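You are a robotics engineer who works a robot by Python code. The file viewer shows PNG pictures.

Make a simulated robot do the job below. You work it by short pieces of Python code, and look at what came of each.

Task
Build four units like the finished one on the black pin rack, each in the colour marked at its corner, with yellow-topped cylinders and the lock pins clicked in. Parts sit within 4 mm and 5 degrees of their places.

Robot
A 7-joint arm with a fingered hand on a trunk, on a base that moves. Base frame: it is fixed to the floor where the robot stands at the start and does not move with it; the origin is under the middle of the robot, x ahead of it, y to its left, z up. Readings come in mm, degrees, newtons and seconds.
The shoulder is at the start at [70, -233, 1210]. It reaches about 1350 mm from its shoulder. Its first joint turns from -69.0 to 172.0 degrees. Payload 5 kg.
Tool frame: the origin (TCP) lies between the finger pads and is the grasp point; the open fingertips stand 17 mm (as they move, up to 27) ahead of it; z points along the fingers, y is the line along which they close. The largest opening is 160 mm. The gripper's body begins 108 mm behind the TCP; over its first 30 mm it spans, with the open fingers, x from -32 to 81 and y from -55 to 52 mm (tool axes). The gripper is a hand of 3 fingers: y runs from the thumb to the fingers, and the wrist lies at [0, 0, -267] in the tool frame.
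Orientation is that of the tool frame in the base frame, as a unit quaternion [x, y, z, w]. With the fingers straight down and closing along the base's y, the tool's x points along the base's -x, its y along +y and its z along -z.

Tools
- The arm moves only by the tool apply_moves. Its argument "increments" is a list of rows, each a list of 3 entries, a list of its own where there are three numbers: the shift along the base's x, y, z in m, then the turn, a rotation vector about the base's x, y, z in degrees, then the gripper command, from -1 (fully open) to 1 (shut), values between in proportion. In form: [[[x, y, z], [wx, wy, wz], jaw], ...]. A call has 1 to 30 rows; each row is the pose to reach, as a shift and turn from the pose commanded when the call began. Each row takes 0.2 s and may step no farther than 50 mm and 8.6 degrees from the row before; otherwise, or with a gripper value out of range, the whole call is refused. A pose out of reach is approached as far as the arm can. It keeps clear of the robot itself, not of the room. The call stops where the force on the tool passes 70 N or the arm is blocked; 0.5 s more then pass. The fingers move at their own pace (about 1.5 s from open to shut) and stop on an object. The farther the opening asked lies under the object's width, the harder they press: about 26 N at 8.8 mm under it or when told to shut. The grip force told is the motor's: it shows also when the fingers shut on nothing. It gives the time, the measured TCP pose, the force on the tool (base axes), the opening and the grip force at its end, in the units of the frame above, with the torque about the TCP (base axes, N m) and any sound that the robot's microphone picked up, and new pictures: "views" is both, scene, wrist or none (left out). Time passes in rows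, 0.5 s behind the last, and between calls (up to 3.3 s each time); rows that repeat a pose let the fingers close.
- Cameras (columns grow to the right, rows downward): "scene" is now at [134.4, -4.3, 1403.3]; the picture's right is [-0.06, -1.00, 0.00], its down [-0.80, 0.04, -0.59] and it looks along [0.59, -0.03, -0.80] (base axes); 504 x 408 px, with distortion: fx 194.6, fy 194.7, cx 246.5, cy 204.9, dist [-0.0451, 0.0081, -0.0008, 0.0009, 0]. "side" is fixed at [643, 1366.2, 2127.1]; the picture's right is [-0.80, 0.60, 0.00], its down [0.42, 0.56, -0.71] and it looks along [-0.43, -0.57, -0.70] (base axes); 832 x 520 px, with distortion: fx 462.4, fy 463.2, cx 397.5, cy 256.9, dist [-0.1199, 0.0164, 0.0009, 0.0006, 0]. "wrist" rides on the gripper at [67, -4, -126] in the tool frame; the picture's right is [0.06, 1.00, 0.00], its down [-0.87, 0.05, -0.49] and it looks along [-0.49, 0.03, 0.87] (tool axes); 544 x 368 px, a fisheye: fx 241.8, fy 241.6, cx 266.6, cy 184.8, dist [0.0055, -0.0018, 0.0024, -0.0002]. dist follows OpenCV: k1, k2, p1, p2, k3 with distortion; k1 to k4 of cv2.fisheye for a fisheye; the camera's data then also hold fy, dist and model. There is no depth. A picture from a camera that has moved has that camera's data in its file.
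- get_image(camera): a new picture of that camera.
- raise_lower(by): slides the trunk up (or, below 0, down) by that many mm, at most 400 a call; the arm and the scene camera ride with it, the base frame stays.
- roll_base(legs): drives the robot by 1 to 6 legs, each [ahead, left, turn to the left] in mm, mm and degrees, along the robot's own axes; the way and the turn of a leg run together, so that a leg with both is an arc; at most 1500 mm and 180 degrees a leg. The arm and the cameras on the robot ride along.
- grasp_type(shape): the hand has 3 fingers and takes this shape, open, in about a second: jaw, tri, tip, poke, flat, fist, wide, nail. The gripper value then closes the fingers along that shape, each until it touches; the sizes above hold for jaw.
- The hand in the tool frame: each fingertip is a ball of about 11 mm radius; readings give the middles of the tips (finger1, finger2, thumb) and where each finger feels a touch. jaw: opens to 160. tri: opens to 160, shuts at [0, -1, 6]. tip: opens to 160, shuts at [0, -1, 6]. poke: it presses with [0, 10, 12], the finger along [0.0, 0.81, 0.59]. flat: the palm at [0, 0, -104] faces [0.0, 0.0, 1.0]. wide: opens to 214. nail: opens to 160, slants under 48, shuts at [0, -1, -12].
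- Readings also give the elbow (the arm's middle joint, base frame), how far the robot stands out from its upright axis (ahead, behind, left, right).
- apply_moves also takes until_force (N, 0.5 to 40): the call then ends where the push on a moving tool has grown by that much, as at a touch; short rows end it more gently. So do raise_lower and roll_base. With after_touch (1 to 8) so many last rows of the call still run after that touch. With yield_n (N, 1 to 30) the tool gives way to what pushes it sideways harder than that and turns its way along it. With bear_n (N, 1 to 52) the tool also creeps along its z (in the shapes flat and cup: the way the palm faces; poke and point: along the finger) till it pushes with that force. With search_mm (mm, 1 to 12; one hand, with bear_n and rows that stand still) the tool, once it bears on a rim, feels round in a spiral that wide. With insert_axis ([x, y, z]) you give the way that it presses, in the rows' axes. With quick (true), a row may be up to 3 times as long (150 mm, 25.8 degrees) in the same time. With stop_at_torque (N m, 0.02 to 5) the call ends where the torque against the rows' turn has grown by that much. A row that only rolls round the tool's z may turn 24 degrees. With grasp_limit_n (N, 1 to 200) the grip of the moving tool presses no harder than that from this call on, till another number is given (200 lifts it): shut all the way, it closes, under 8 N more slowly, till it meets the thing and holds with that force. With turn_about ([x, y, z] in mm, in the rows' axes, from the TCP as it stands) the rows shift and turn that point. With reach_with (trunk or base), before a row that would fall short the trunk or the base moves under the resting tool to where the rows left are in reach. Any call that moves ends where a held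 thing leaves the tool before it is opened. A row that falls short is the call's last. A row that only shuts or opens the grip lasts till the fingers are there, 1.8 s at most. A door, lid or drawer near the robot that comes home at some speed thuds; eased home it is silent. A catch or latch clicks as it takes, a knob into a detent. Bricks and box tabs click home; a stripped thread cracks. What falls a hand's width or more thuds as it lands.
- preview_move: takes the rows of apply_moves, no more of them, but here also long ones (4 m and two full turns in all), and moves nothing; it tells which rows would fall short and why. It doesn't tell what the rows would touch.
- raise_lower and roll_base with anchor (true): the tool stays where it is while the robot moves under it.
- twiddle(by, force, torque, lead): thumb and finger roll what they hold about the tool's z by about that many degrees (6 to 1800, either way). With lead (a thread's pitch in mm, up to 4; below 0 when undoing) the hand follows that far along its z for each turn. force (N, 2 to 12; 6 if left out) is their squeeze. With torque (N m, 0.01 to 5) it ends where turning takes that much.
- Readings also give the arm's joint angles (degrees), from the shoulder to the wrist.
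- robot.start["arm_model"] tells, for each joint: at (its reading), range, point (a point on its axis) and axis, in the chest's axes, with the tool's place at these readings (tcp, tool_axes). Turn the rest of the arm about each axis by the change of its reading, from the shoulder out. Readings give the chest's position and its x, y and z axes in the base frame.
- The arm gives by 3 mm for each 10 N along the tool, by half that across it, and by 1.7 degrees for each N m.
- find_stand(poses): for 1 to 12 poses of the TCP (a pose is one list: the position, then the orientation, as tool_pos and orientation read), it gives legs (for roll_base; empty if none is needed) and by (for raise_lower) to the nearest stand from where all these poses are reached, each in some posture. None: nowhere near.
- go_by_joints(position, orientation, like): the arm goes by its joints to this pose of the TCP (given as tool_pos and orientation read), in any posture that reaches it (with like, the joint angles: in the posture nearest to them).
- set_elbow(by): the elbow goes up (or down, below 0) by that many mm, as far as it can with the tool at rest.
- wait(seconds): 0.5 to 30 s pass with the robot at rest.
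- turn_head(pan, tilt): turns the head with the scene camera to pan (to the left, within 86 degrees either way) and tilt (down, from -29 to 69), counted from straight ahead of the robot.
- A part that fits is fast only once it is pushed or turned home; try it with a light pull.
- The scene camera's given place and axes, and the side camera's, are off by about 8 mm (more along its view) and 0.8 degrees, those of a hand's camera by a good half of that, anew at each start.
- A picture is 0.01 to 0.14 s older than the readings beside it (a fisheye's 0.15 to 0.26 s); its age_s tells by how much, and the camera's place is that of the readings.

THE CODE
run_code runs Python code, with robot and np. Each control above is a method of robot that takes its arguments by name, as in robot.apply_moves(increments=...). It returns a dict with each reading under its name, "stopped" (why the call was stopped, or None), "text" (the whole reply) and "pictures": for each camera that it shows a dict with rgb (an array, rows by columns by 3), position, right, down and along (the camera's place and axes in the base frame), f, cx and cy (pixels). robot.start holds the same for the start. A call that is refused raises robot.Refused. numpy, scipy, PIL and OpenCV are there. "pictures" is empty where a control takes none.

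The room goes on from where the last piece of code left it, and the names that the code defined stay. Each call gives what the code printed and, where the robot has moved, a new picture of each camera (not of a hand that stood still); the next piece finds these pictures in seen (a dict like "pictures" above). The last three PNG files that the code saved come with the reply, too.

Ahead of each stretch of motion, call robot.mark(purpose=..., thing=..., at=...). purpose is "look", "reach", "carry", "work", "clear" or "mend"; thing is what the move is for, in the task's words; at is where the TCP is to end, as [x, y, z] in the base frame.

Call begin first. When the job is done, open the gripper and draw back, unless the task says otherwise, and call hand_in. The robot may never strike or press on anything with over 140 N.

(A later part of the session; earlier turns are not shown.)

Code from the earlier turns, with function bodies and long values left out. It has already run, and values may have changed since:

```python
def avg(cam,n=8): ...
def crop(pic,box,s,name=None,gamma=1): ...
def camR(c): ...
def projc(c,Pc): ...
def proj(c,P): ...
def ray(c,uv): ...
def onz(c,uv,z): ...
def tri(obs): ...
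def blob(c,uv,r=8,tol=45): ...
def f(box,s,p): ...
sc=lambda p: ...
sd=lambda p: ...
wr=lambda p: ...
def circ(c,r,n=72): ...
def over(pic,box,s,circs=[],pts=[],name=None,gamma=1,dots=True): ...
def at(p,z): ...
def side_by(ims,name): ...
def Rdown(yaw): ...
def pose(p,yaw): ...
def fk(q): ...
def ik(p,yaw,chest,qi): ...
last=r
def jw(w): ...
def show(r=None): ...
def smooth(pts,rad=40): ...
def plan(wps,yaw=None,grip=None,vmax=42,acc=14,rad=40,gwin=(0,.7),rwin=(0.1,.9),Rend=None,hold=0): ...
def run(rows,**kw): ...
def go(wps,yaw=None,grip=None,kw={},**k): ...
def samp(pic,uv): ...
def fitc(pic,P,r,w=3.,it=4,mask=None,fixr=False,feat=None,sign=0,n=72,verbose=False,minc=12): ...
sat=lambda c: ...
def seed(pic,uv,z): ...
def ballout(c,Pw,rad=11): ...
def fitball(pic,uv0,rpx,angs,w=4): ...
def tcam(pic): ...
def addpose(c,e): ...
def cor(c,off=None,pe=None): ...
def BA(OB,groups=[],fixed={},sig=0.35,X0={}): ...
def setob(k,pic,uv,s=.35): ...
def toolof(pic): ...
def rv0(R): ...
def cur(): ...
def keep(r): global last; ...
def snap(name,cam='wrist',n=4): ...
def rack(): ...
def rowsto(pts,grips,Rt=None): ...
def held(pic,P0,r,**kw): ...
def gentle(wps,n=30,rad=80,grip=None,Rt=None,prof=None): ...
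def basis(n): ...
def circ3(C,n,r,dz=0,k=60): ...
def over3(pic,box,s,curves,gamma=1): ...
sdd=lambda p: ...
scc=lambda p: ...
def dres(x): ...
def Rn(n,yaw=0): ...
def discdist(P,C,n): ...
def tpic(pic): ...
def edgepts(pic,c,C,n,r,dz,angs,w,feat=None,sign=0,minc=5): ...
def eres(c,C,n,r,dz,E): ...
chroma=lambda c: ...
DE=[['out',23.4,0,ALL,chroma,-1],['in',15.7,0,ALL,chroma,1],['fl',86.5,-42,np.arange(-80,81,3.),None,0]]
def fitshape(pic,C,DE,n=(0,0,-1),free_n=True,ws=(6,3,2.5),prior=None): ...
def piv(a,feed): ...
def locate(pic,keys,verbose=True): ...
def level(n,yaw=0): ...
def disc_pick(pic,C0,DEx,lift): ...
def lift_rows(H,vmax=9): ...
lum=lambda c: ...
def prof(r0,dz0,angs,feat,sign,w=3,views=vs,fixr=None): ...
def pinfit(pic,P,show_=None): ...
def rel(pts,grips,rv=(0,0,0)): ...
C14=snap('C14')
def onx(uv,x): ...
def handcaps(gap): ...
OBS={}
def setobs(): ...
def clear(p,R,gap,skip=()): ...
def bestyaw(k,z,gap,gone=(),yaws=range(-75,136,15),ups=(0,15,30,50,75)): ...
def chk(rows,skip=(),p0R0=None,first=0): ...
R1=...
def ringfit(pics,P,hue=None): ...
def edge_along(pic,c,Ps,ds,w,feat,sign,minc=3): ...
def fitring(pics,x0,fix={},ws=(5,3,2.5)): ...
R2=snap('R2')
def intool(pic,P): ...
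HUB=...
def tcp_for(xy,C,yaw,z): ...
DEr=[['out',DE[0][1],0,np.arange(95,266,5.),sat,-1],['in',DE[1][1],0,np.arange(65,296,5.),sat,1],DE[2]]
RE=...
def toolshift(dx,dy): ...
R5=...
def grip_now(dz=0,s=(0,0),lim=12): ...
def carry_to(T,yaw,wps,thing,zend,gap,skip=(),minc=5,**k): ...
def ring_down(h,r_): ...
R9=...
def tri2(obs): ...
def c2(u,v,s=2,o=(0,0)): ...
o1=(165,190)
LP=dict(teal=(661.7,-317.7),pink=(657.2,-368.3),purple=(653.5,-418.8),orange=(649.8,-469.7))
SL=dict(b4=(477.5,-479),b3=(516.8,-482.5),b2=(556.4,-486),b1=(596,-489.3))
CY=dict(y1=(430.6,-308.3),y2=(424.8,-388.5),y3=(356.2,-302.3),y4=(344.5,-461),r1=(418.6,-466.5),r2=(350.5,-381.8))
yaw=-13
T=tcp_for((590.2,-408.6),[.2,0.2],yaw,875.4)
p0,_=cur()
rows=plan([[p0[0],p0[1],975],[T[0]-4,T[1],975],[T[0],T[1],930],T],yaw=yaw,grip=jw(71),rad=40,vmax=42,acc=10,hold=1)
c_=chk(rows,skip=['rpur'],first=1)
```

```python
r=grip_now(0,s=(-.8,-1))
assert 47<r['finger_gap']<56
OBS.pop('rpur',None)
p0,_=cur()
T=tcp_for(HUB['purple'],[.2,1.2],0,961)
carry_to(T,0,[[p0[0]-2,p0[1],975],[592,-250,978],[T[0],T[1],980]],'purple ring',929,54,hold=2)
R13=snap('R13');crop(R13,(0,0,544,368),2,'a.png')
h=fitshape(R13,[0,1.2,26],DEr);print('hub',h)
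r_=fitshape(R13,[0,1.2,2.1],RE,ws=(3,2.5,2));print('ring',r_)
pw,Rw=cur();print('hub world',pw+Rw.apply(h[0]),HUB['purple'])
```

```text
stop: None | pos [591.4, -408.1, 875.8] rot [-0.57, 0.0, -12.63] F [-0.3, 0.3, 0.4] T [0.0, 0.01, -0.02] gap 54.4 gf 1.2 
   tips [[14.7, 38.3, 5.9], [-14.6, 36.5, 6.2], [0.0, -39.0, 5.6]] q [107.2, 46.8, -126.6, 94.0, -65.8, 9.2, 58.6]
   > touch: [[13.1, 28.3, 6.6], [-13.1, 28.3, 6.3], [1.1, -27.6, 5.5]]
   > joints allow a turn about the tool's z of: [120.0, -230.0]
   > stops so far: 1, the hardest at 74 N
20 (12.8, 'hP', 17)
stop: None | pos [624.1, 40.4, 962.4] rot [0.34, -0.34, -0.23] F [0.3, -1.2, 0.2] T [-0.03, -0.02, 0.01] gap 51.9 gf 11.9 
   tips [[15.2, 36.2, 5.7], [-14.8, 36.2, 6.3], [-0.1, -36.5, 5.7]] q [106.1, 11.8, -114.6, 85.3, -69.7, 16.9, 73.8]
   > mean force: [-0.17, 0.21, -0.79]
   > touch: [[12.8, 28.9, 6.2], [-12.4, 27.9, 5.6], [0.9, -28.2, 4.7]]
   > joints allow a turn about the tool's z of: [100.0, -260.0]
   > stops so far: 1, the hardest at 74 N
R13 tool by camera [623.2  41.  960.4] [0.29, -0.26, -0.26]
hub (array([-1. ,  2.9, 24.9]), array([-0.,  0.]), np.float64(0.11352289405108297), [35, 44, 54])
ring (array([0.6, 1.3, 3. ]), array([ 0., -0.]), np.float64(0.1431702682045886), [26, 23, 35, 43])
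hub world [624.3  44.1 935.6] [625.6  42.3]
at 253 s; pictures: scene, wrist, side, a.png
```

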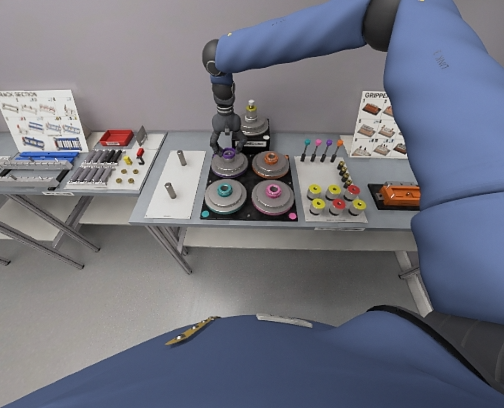

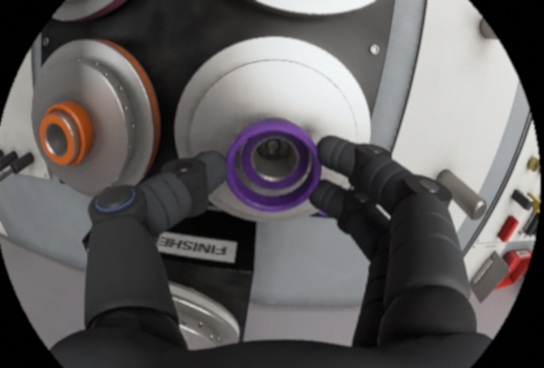

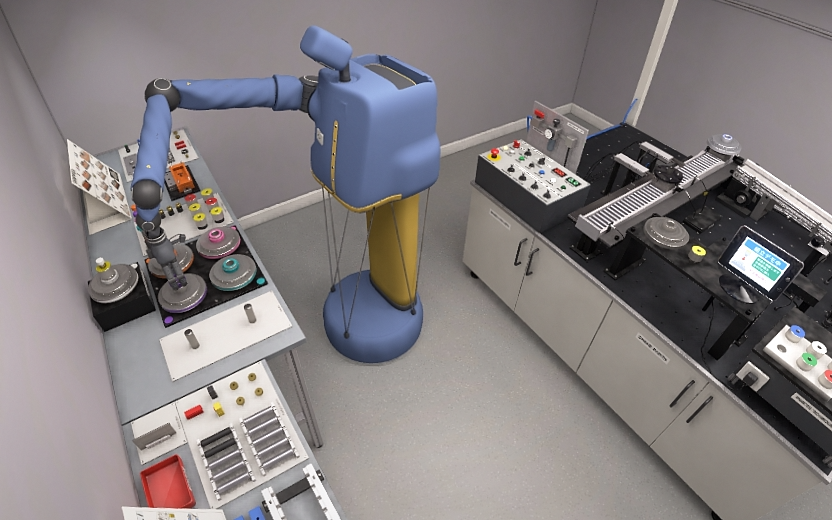

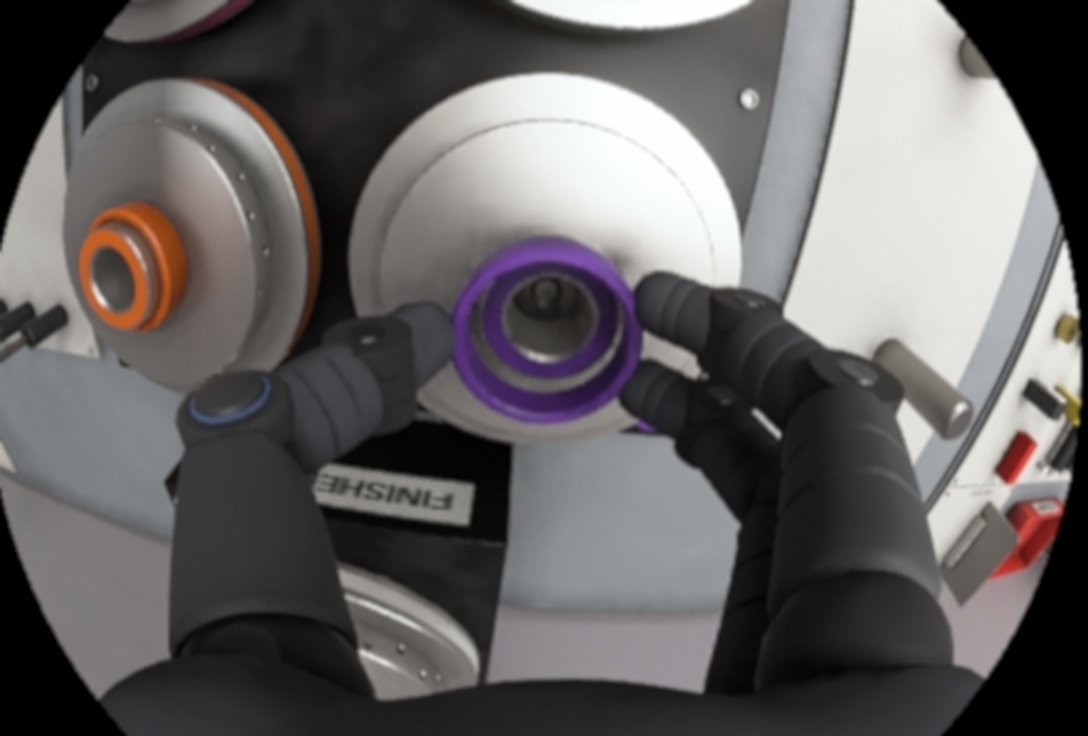

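```python
HUB['purple']=np.array([625.1,43.2])
ring_down((np.array([-1,2.7,24.9]),),r_)
R14=snap('R14');crop(R14,(200,90,350,230),6,'a.png')
print(fitshape(R14,[0,1.2,-6],DE,ws=(3,2.5,2)))
for k in ['hT','hP','hK','hO']: OBS[k].append((*OBS[k][0][:2],29.7,900,927))
for k,g in [('y1',()),('y2',('y1',)),('y3',('y1','y2')),('y4',('y1','y2','y3'))]:
    b=bestyaw(k,900,64,g,yaws=range(-75,150,5));print(k,[(t[0],t[1]) for t in b if t[1]>7])
```

```text
stop: None | pos [626.2, 40.7, 928.7] rot [0.34, -0.34, -0.23] F [1.3, 0.6, 0.1] T [0.03, 0.03, -0.03] gap 51.9 gf 11.5 
   tips [[15.2, 36.2, 5.7], [-14.8, 36.2, 6.3], [-0.1, -36.5, 5.7]] q [103.8, 11.4, -115.1, 84.4, -68.7, 15.1, 73.5]
   > touch: [[13.0, 28.8, 6.0], [-13.3, 28.5, 5.7], [1.1, -27.9, 5.3]]
   > joints allow a turn about the tool's z of: [100.0, -260.0]
   > stops so far: 1, the hardest at 74 N
R14 tool by camera [626.3  40.3 929.1] [0.42, -0.21, -0.33]
(array([ 0.3,  1.6, -4.6]), array([-0.,  0.]), np.float64(0.11274432520660993), [72, 72, 54])
y1 [(-60, 7.4), (-55, 11.6), (-50, 16.0), (-45, 17.1), (-40, 12.9), (-35, 8.8), (25, 7.4), (30, 10.5)]
y2 [(-60, 7.8), (-55, 12.1), (-50, 16.4), (-45, 15.1), (-40, 10.8), (30, 10.0)]
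y3 [(-75, 41.4), (-70, 37.7), (-65, 33.9), (-60, 29.7), (-55, 25.3), (-50, 21.0), (-45, 16.6), (-40, 12.4), (-35, 8.2), (30, 10.9), (35, 15.1), (40, 19.4), (45, 23.8), (50, 28.2), (55, 32.4), (60, 36.4), (65, 40.1), (70, 43.7), (75, 47.3), (80, 46.4), (85, 42.6), (90, 38.7), (95, 34.8), (100, 30.8), (105, 26.8), (110, 22.9), (115, 19.0), (120, 14.8), (125, 10.4)]
y4 [(45, 8.8), (50, 8.1), (125, 11.1), (130, 15.4), (135, 16.2), (140, 12.0), (145, 7.8)]
at 255 s; pictures: scene, wrist, side, a.png
```

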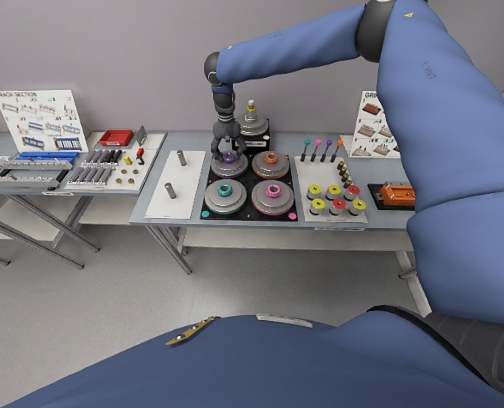

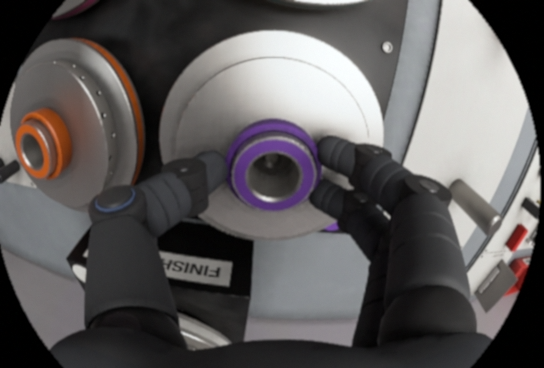

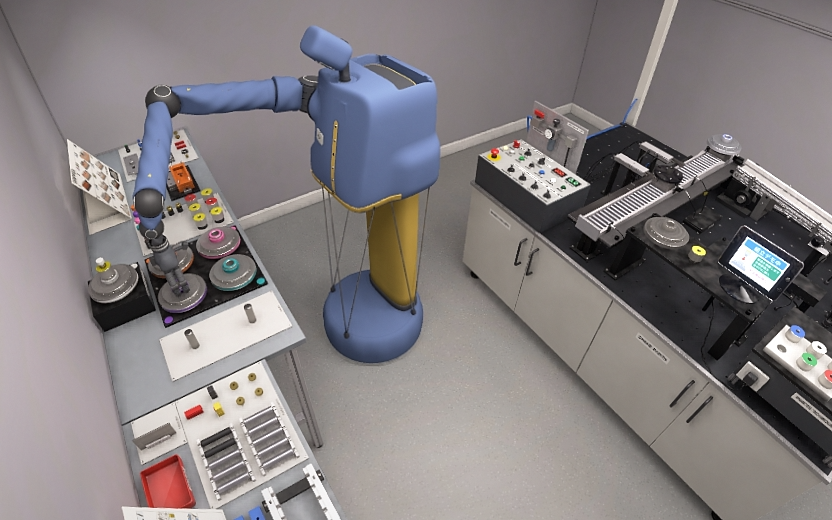

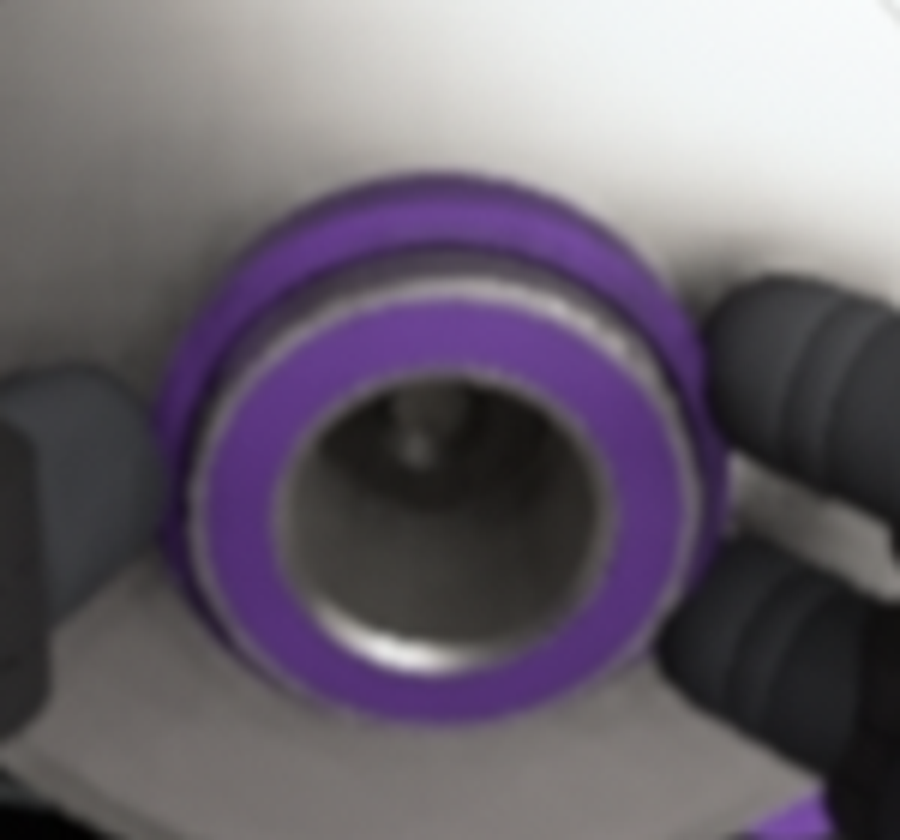

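```python
robot.mark(purpose='clear',thing='purple ring',at=[626,41,970])
run(rel([[0,0,0]],[jw(66)]))
def reach_to(T,yaw,gap,wps,thing,skip,minc=5,first=1,**k):
    kw=dict(rad=40,vmax=42,acc=10,hold=1);kw.update(k)
    rows=plan(wps+[T],yaw=yaw,grip=jw(gap),**kw)
    c_=chk(rows,skip=skip,first=first);print(len(rows),c_);assert c_[0]>minc
    robot.mark(purpose='reach',thing=thing,at=[float(v) for v in T])
    return run(rows)
T=tcp_for(CY['y1'],[.2,1.4],-48,905)
p0,_=cur()
reach_to(T,-48,66,[[p0[0],p0[1],978],[T[0],T[1],978]],'yellow-topped cylinder',['y1'],rwin=(.1,.7))
Y1=snap('Y1');crop(Y1,(0,0,544,368),2,'a.png')
CE=[['out',23.7,0,np.arange(0,360,5.),sat,-1],['in',6.9,0,np.arange(0,360,10.),sat,1]]
print(fitshape(Y1,[0,1.4,-7],CE,free_n=False))
t=tpic(Y1)
print(fitc(t,[0,1.4,-7],23.7,feat=sat,sign=-1,w=4)[:2],fitc(t,[0,1.4,-7],6.9,feat=sat,sign=1,w=3)[:2])
```

```text
stop: None | pos [626.3, 40.8, 928.9] rot [0.34, -0.34, -0.23] F [0.1, -0.5, 0.4] T [0.04, 0.0, 0.01] gap 65.1 gf 0.1 
   tips [[14.9, 42.6, 6.4], [-15.4, 43.5, 6.2], [-0.4, -43.9, 4.8]] q [103.8, 11.4, -115.1, 84.4, -68.7, 15.1, 73.5]
   > mean force: [0.06, 0.01, 0.11]
   > joints allow a turn about the tool's z of: [100.0, -260.0]
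   > stops so far: 1, the hardest at 74 N
17 (6.6, 'hP', 1)
stop: None | pos [429.2, -309.1, 906.2] rot [0.12, 0.24, -47.9] F [0.0, 0.6, -0.5] T [-0.01, 0.01, 0.02] gap 65.0 gf 0.2 
   tips [[14.9, 42.6, 6.4], [-15.4, 43.5, 6.2], [0.1, -44.5, 4.9]] q [108.5, 51.6, -121.2, 120.2, -70.3, 1.7, 114.0]
   > joints allow a turn about the tool's z of: [60.0, -290.0]
   > stops so far: 1, the hardest at 74 N
Y1 tool by camera [ 428.3 -309.9  905.2] [0.03, 0.33, -48.02]
(array([ 1.6,  0.2, -9.1]), array([-0.,  0.]), np.float64(0.14653879399580144), [72, 36])
(array([ 0.5,  0.3, -7. ]), np.float64(24.087993351301538)) (array([ 0.3,  0.4, -7. ]), np.float64(7.425188443086823))
at 260 s; pictures: scene, wrist, side, a.png
```

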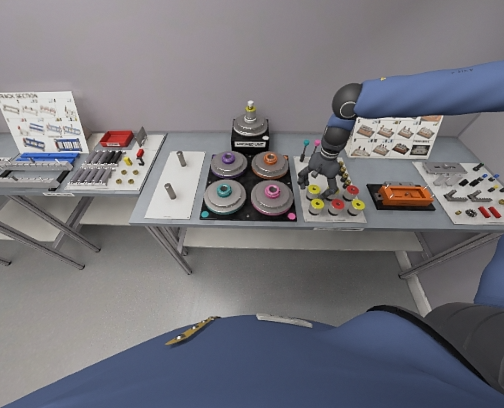

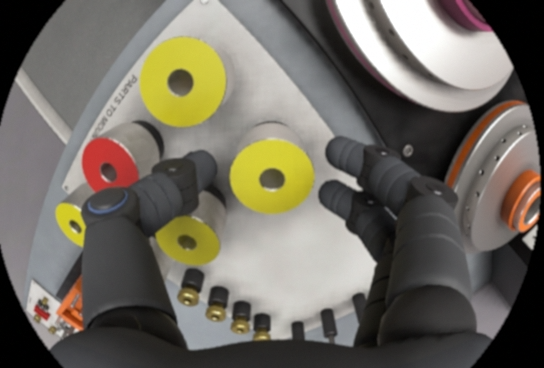

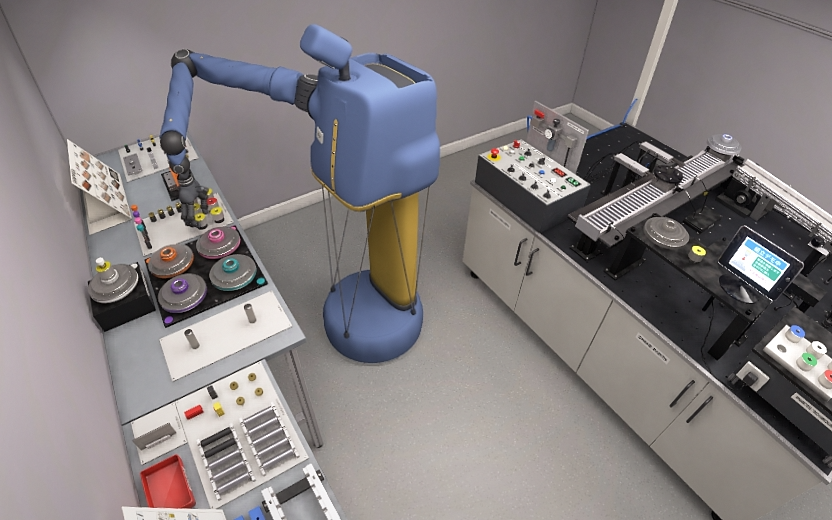

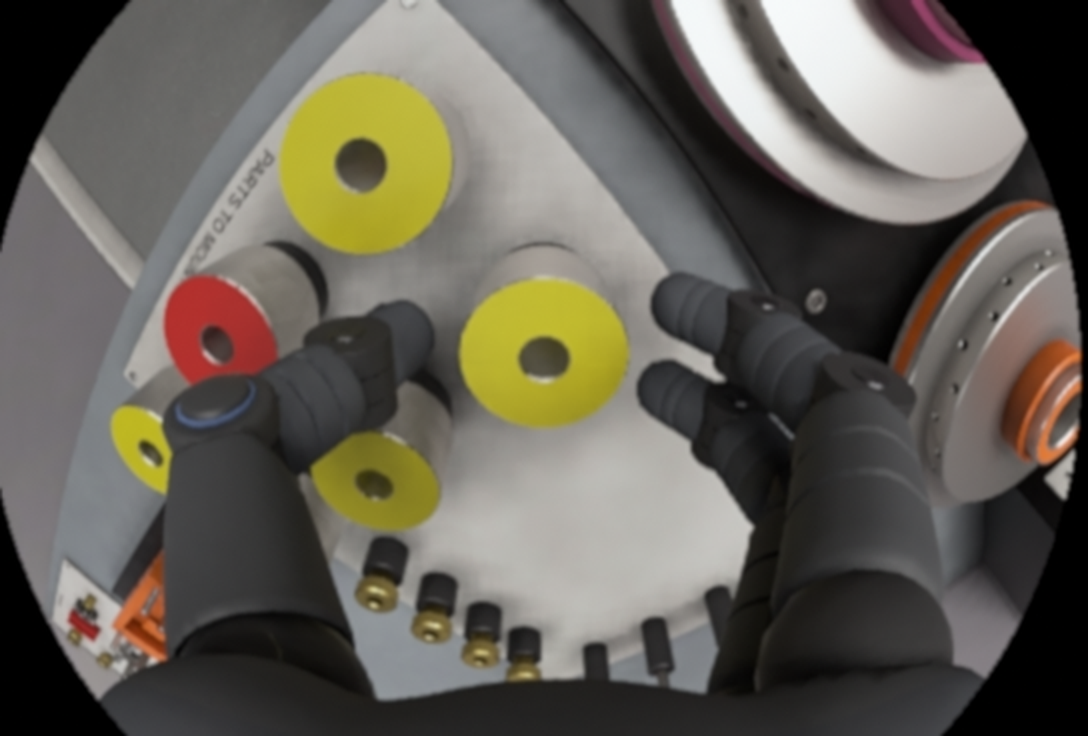

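```python
s=toolshift(.3,-1.0)
run(rel([s,s,s],[jw(66),1,1]),grasp_limit_n=200)
assert 36<last['finger_gap']<47
robot.mark(purpose='carry',thing='yellow-topped cylinder',at=[433,57,963])
run(rel([[0,0,z] for z in [2,6,12,20,30,42,54,63,68,70]],1))
Y2=snap('Y2');crop(Y2,(0,0,544,368),2,'a.png')
CE=[['out',24.05,0,np.arange(0,360,5.),sat,-1],['in',7.4,0,np.arange(0,360,10.),sat,1],['bot',24.4,-34.5,np.arange(-55,56,5.),None,0]]
print(fitshape(Y2,[0,1.4,-7],CE[:2],free_n=False),fitshape(Y2,[0,1.4,-7],CE[:2]))
S=snap('S4','scene',8);D=snap('D4','side',8)
u,v=proj(cor(S),[[430,-308,960]])[0];a=crop(S,(int(u)-35,int(v)-35,int(u)+35,int(v)+45),10,'b.png')
u,v=proj(cor(D),[[430,-308,960]])[0];a=crop(D,(int(u)-35,int(v)-35,int(u)+35,int(v)+45),10,'c.png')
```

```text
stop: None | pos [429.0, -310.5, 904.9] rot [0.0, 0.35, -47.9] F [-0.1, 0.8, 0.2] T [0.05, 0.0, -0.03] gap 41.7 gf 26.3 
   tips [[15.1, 30.2, 5.6], [-15.2, 32.7, 6.4], [-0.4, -30.8, 4.8]] q [108.4, 51.7, -121.2, 120.3, -70.2, 1.6, 114.1]
   > mean force: [-0.18, 0.06, -0.03]
   > touch: [[10.6, 22.3, 5.8], [-12.8, 25.2, 6.3], [-0.4, -22.7, 4.0]]
   > joints allow a turn about the tool's z of: [60.0, -290.0]
   > stops so far: 1, the hardest at 74 N
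stop: None | pos [428.7, -309.2, 975.1] rot [0.12, 0.35, -47.8] F [0.6, 0.7, -2.4] T [0.02, 0.04, 0.02] gap 41.7 gf 25.9 
   tips [[15.1, 30.2, 5.6], [-15.2, 32.7, 6.4], [-0.4, -30.8, 4.8]] q [114.4, 52.3, -118.9, 121.8, -74.6, 7.7, 115.0]
   > touch: [[11.1, 22.9, 6.0], [-13.5, 24.3, 6.3], [-0.2, -23.0, 4.4]]
   > joints allow a turn about the tool's z of: [50.0, -290.0]
   > stops so far: 1, the hardest at 74 N
Y2 tool by camera [ 428.8 -308.6  974.9] [0.16, 0.39, -47.93]
(array([-0.5,  1.5, -8.3]), array([-0.,  0.]), np.float64(0.23956439541926933), [72, 36]) (array([ 0.2,  1.5, -9.5]), array([-0.,  0.]), np.float64(0.12005533204350476), [72, 36])
at 264 s; pictures: scene, wrist, side, a.png, b.png, c.png
```

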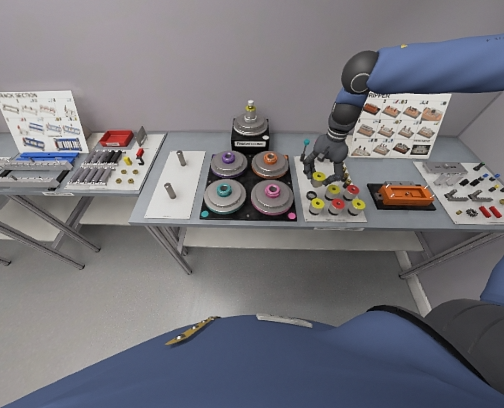

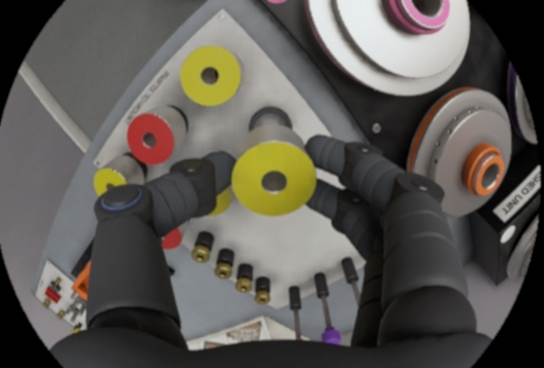

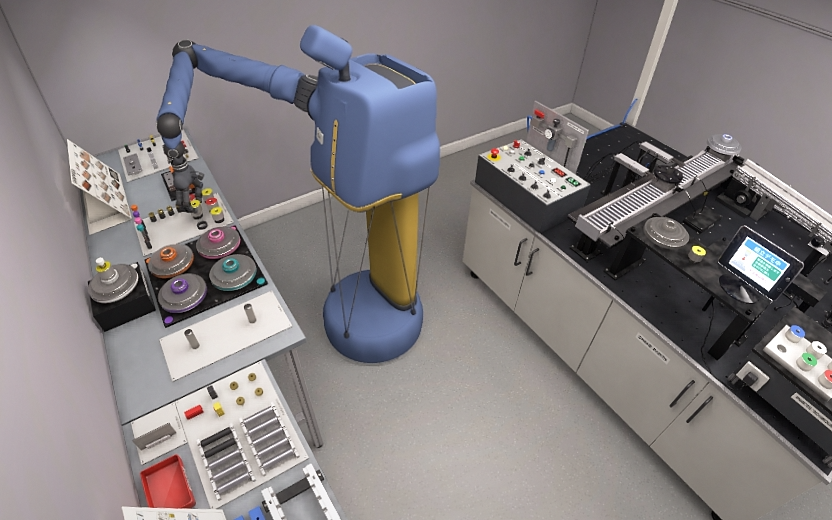

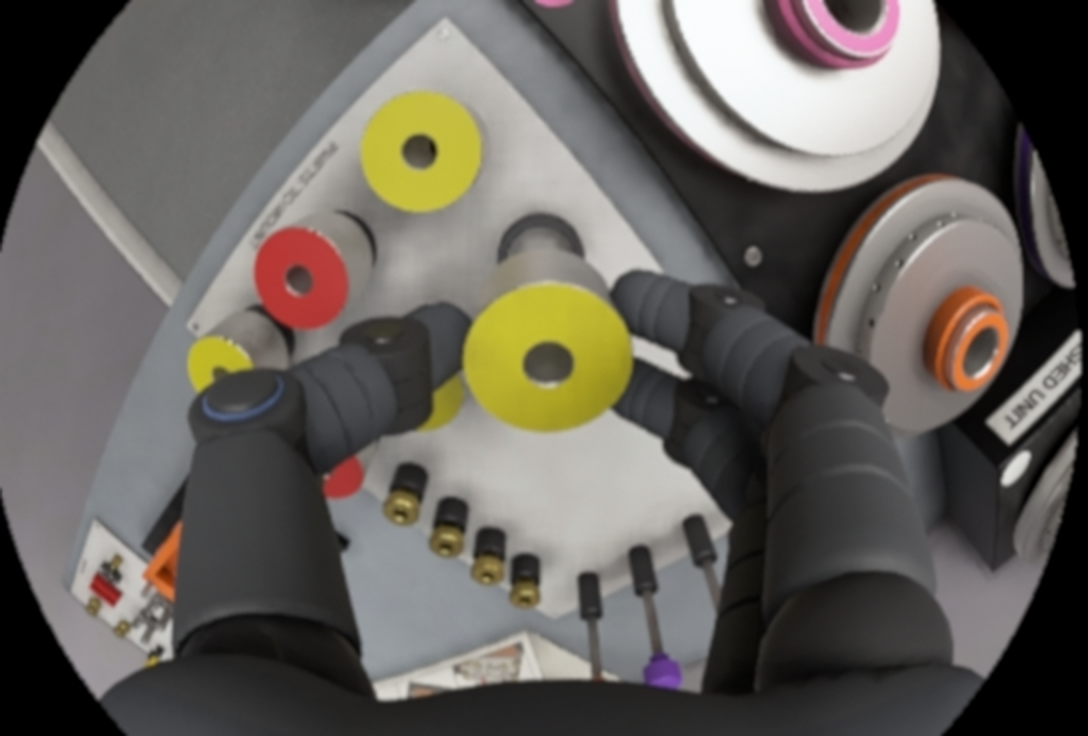

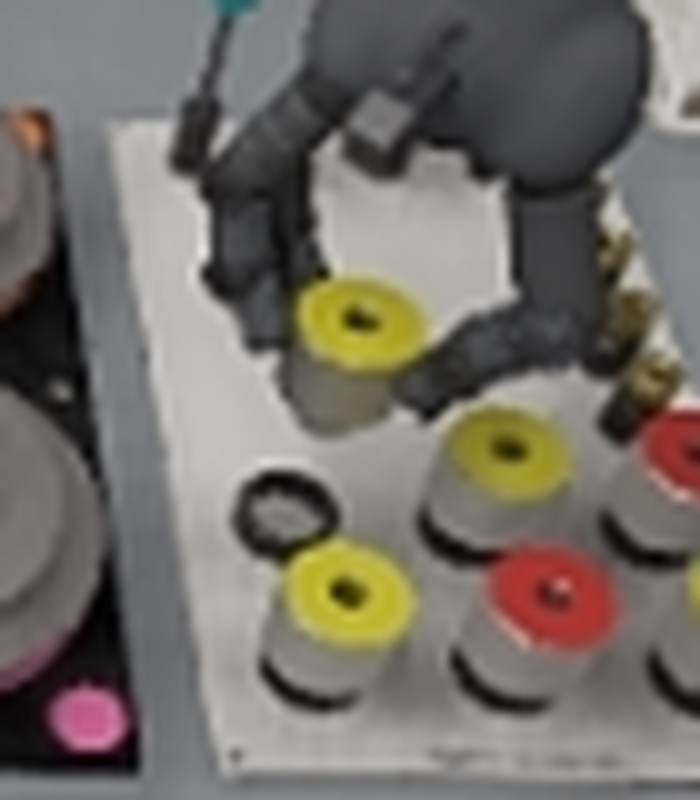

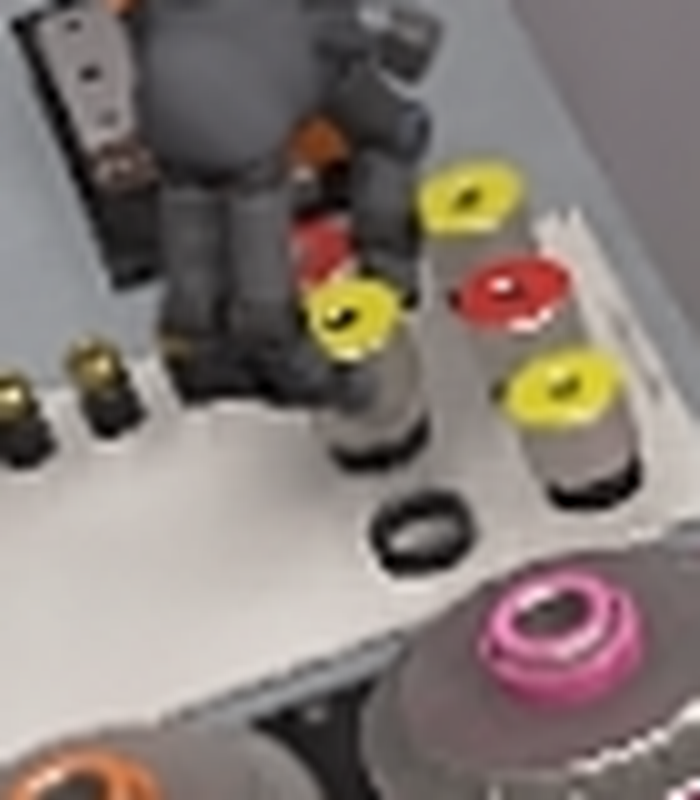

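```python
def fs(*a,**k):
    C,n,m,c=fitshape(*a,**k);print('  C',np.round(C,2).tolist(),'tilt',np.round(np.degrees(n),2).tolist(),'med',round(m,2),c);return C,n
fs(Y1,[0,1.4,-7],CE[:2]);C,n=fs(Y2,[0,1.4,-7],CE[:2])
t=tpic(Y2)
over(t,(220,95,330,225),8,circs=[(C,24.05),(C+[0,0,34.5],24.3),(C+[0,0,56],14.3)],name='a.png',gamma=1)
t=tpic(Y1);C1_,_=fs(Y1,[0,1.4,-7],CE[:2],free_n=False)
over(t,(220,95,330,225),8,circs=[(C1_,24.05),(C1_+[0,0,34.5],24.3),(C1_+[0,0,42],24.3)],name='b.png',gamma=1)
over(C14,(20,30,140,200),6,circs=[([355.6,-302.3,912],24.05),([355.6,-302.3,877.5],24.3),([355.6,-302.3,870],24.3),([355.6,-302.3,856.5],22)],name='c.png')
```

```text
C [0.78, 0.29, -7.72] tilt [-0.91, 0.3] med 0.09 [72, 36]
  C [0.16, 1.48, -9.51] tilt [-2.06, 0.93] med 0.12 [72, 36]
  C [0.56, 0.3, -7.21] tilt [-0.0, 0.0] med 0.14 [72, 36]
at 264 s; pictures: a.png, b.png, c.png
```

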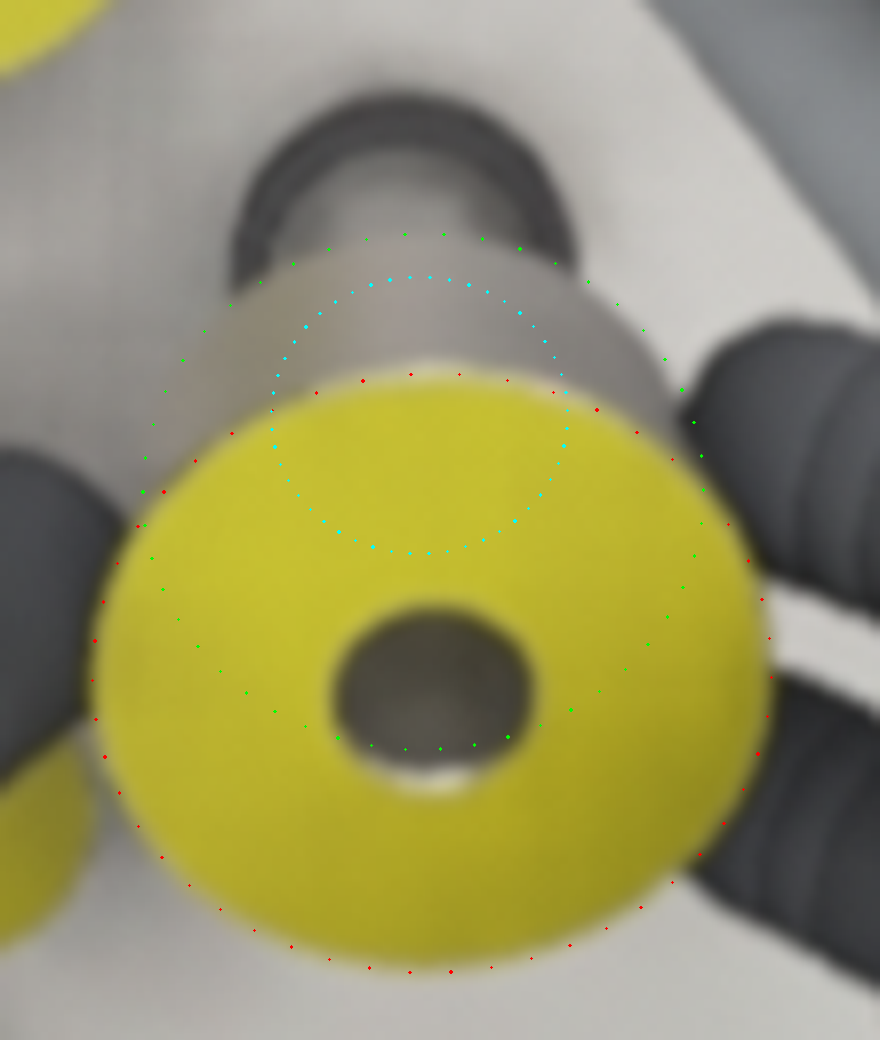

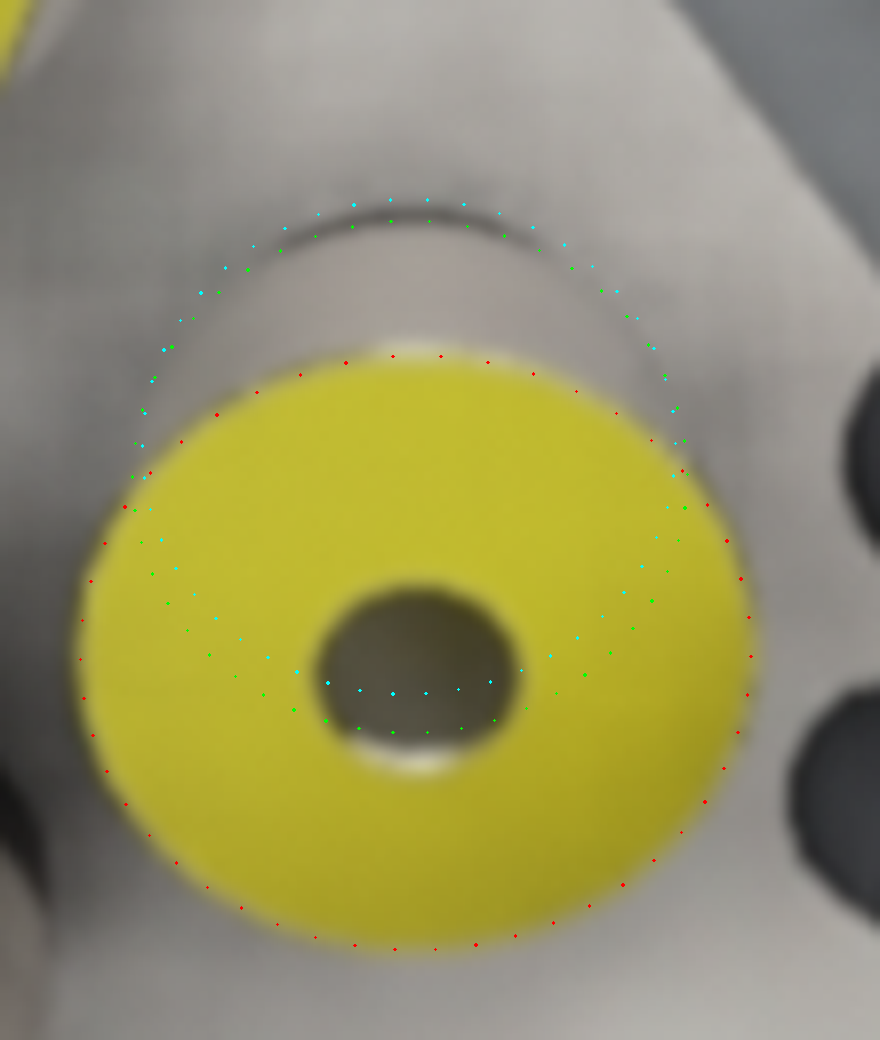

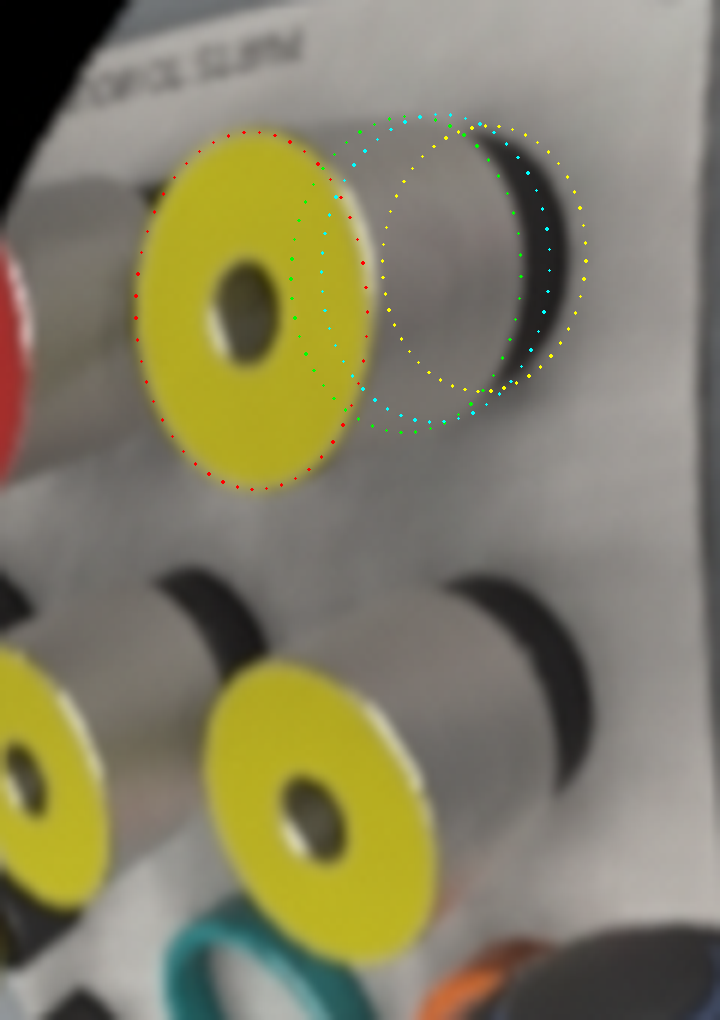

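```python
OBS['y1']=[(*CY['y1'],21,855,877)]
def disc_fit(pic,hub):
    """hub axis at hub-top height in the tool frame, from the flange's edge"""
    p,R=toolof(pic);C0=R.inv().apply(np.r_[hub,935.3]-p);n=R.inv().apply([0,0,1.]);n=n/-n[2]
    C,nn,m,c=fitshape(pic,C0,[['fl',DE[2][1],DE[2][2],np.arange(-88,89,2.),None,0]],n=n,free_n=False,ws=(8,3,2.5))
    print('  hub in tool',np.round(C,2).tolist(),'expected',np.round(C0,2).tolist(),'med',round(m,2),c);return C
p0,_=cur()
T=tcp_for(HUB['teal'],[0,1.5],-42,990)
carry_to(T,-42,[[p0[0],p0[1]+15,1004],[T[0],T[1],1006]],'yellow-topped cylinder',962,44,hold=2)
Y3=snap('Y3');crop(Y3,(0,0,544,368),2,'a.png')
H=disc_fit(Y3,HUB['teal']);C,n=fs(Y3,[0,1.4,-9],CE[:2])
```

```text
16 (37.9, 'hT', 13)
stop: None | pos [432.9, 56.9, 990.2] rot [-0.23, 0.0, -41.94] F [0.0, 0.6, -2.3] T [-0.03, 0.03, -0.01] gap 41.4 gf 26.1 
   tips [[15.1, 30.2, 5.6], [-15.2, 32.7, 6.4], [-0.4, -30.8, 4.8]] q [111.4, 14.8, -111.3, 112.7, -68.1, 13.0, 138.8]
   > mean force: [0.11, -0.13, -1.94]
   > touch: [[10.6, 23.0, 5.7], [-13.0, 26.2, 5.9], [0.1, -22.2, 3.9]]
   > joints allow a turn about the tool's z of: [30.0, -320.0]
   > stops so far: 1, the hardest at 74 N
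Y3 tool by camera [432.2  57.4 989.6] [-0.21, -0.09, -41.98]
  hub in tool [1.75, 0.84, 53.27] expected [0.08, 1.51, 54.27] med 0.07 [89]
  C [-0.34, 1.52, -9.33] tilt [0.01, 0.64] med 0.14 [72, 36]
at 267 s; pictures: scene, wrist, side, a.png
```

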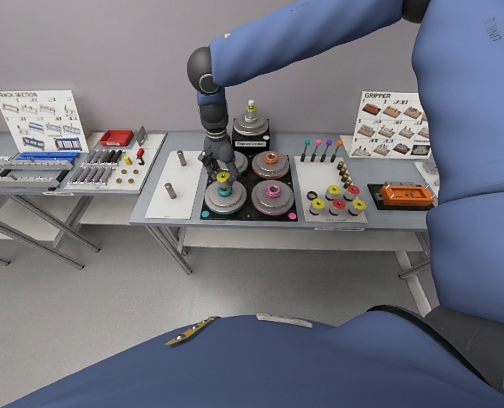

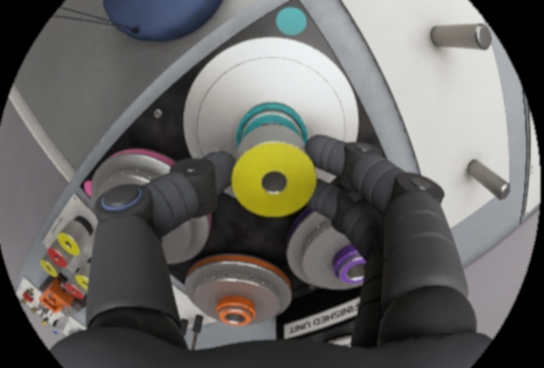

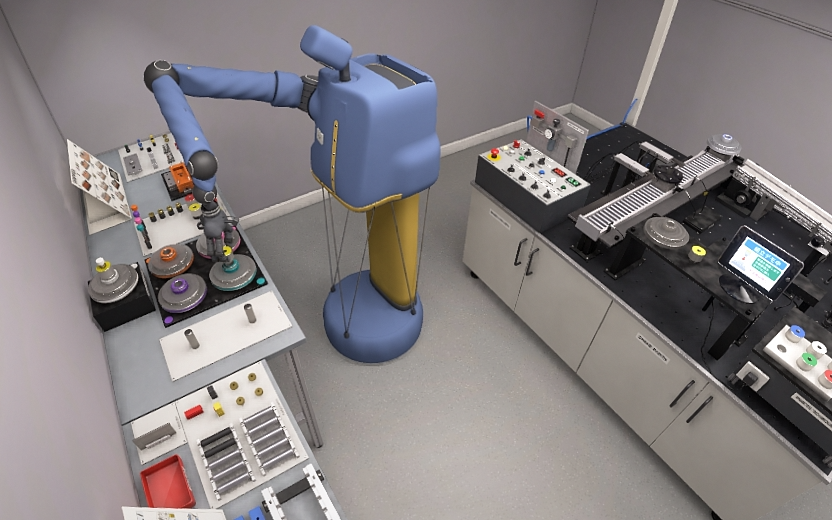

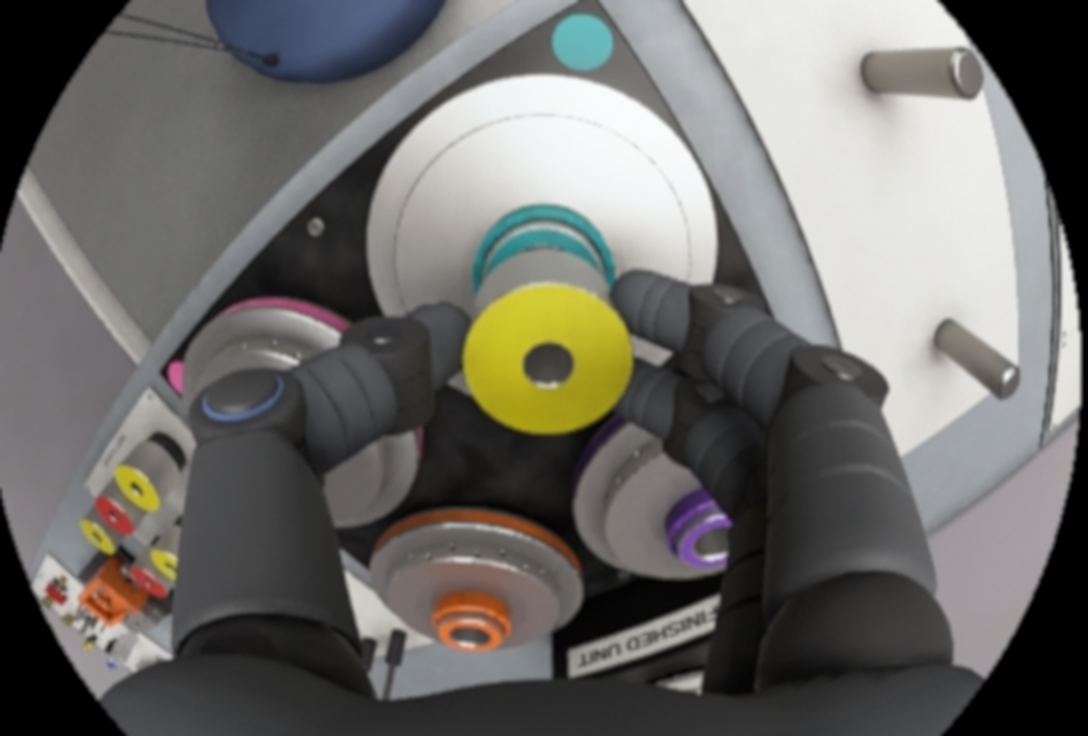

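```python
def cyl_down(dx,dy,D):
    s=toolshift(dx,dy);zs=[-1,-3.5]+list(np.linspace(-7,-D-3,7))
    return run(rel([s+[0,0,z] for z in zs],1),until_force=6)
cyl_down(1.9,-.35,27)
Y4=snap('Y4');crop(Y4,(200,70,350,230),6,'a.png')
H=disc_fit(Y4,HUB['teal']);C,n=fs(Y4,[0,1.4,-9],CE[:2]);print('top over hub',H[2]-C[2])
```

```text
stop: stopped in row 9: the force on the tool changed by as much as was asked; the commanded pose now lies on the row's line, as far along as the tool got | pos [431.4, 57.2, 965.0] rot [-0.12, 0.0, -41.94] F [-0.1, 0.2, -1.0] T [-0.02, -0.04, -0.02] gap 41.7 gf 25.7 
   tips [[15.5, 29.1, 5.5], [-15.2, 32.7, 6.4], [-0.4, -30.8, 4.8]] q [109.3, 14.6, -112.0, 112.7, -67.6, 10.5, 138.9]
   > touch: [[10.5, 22.9, 5.5], [-12.8, 24.8, 6.6], [0.2, -22.7, 4.1]]
   > joints allow a turn about the tool's z of: [30.0, -320.0]
   > stops so far: 1, the hardest at 74 N
   > stopped in row 9: the force on the tool changed by as much as was asked; the commanded pose now lies on the row's line, as far along as the tool got
Y4 tool by camera [430.   56.6 964.2] [-0.01, -0.14, -42.06]
  hub in tool [-0.07, 1.46, 27.61] expected [-1.1, 3.41, 28.86] med 0.08 [89]
  C [-0.08, 1.2, -9.76] tilt [-1.48, 0.26] med 0.13 [72, 36]
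top over hub 37.37826507317209
at 270 s; pictures: scene, wrist, side, a.png
```

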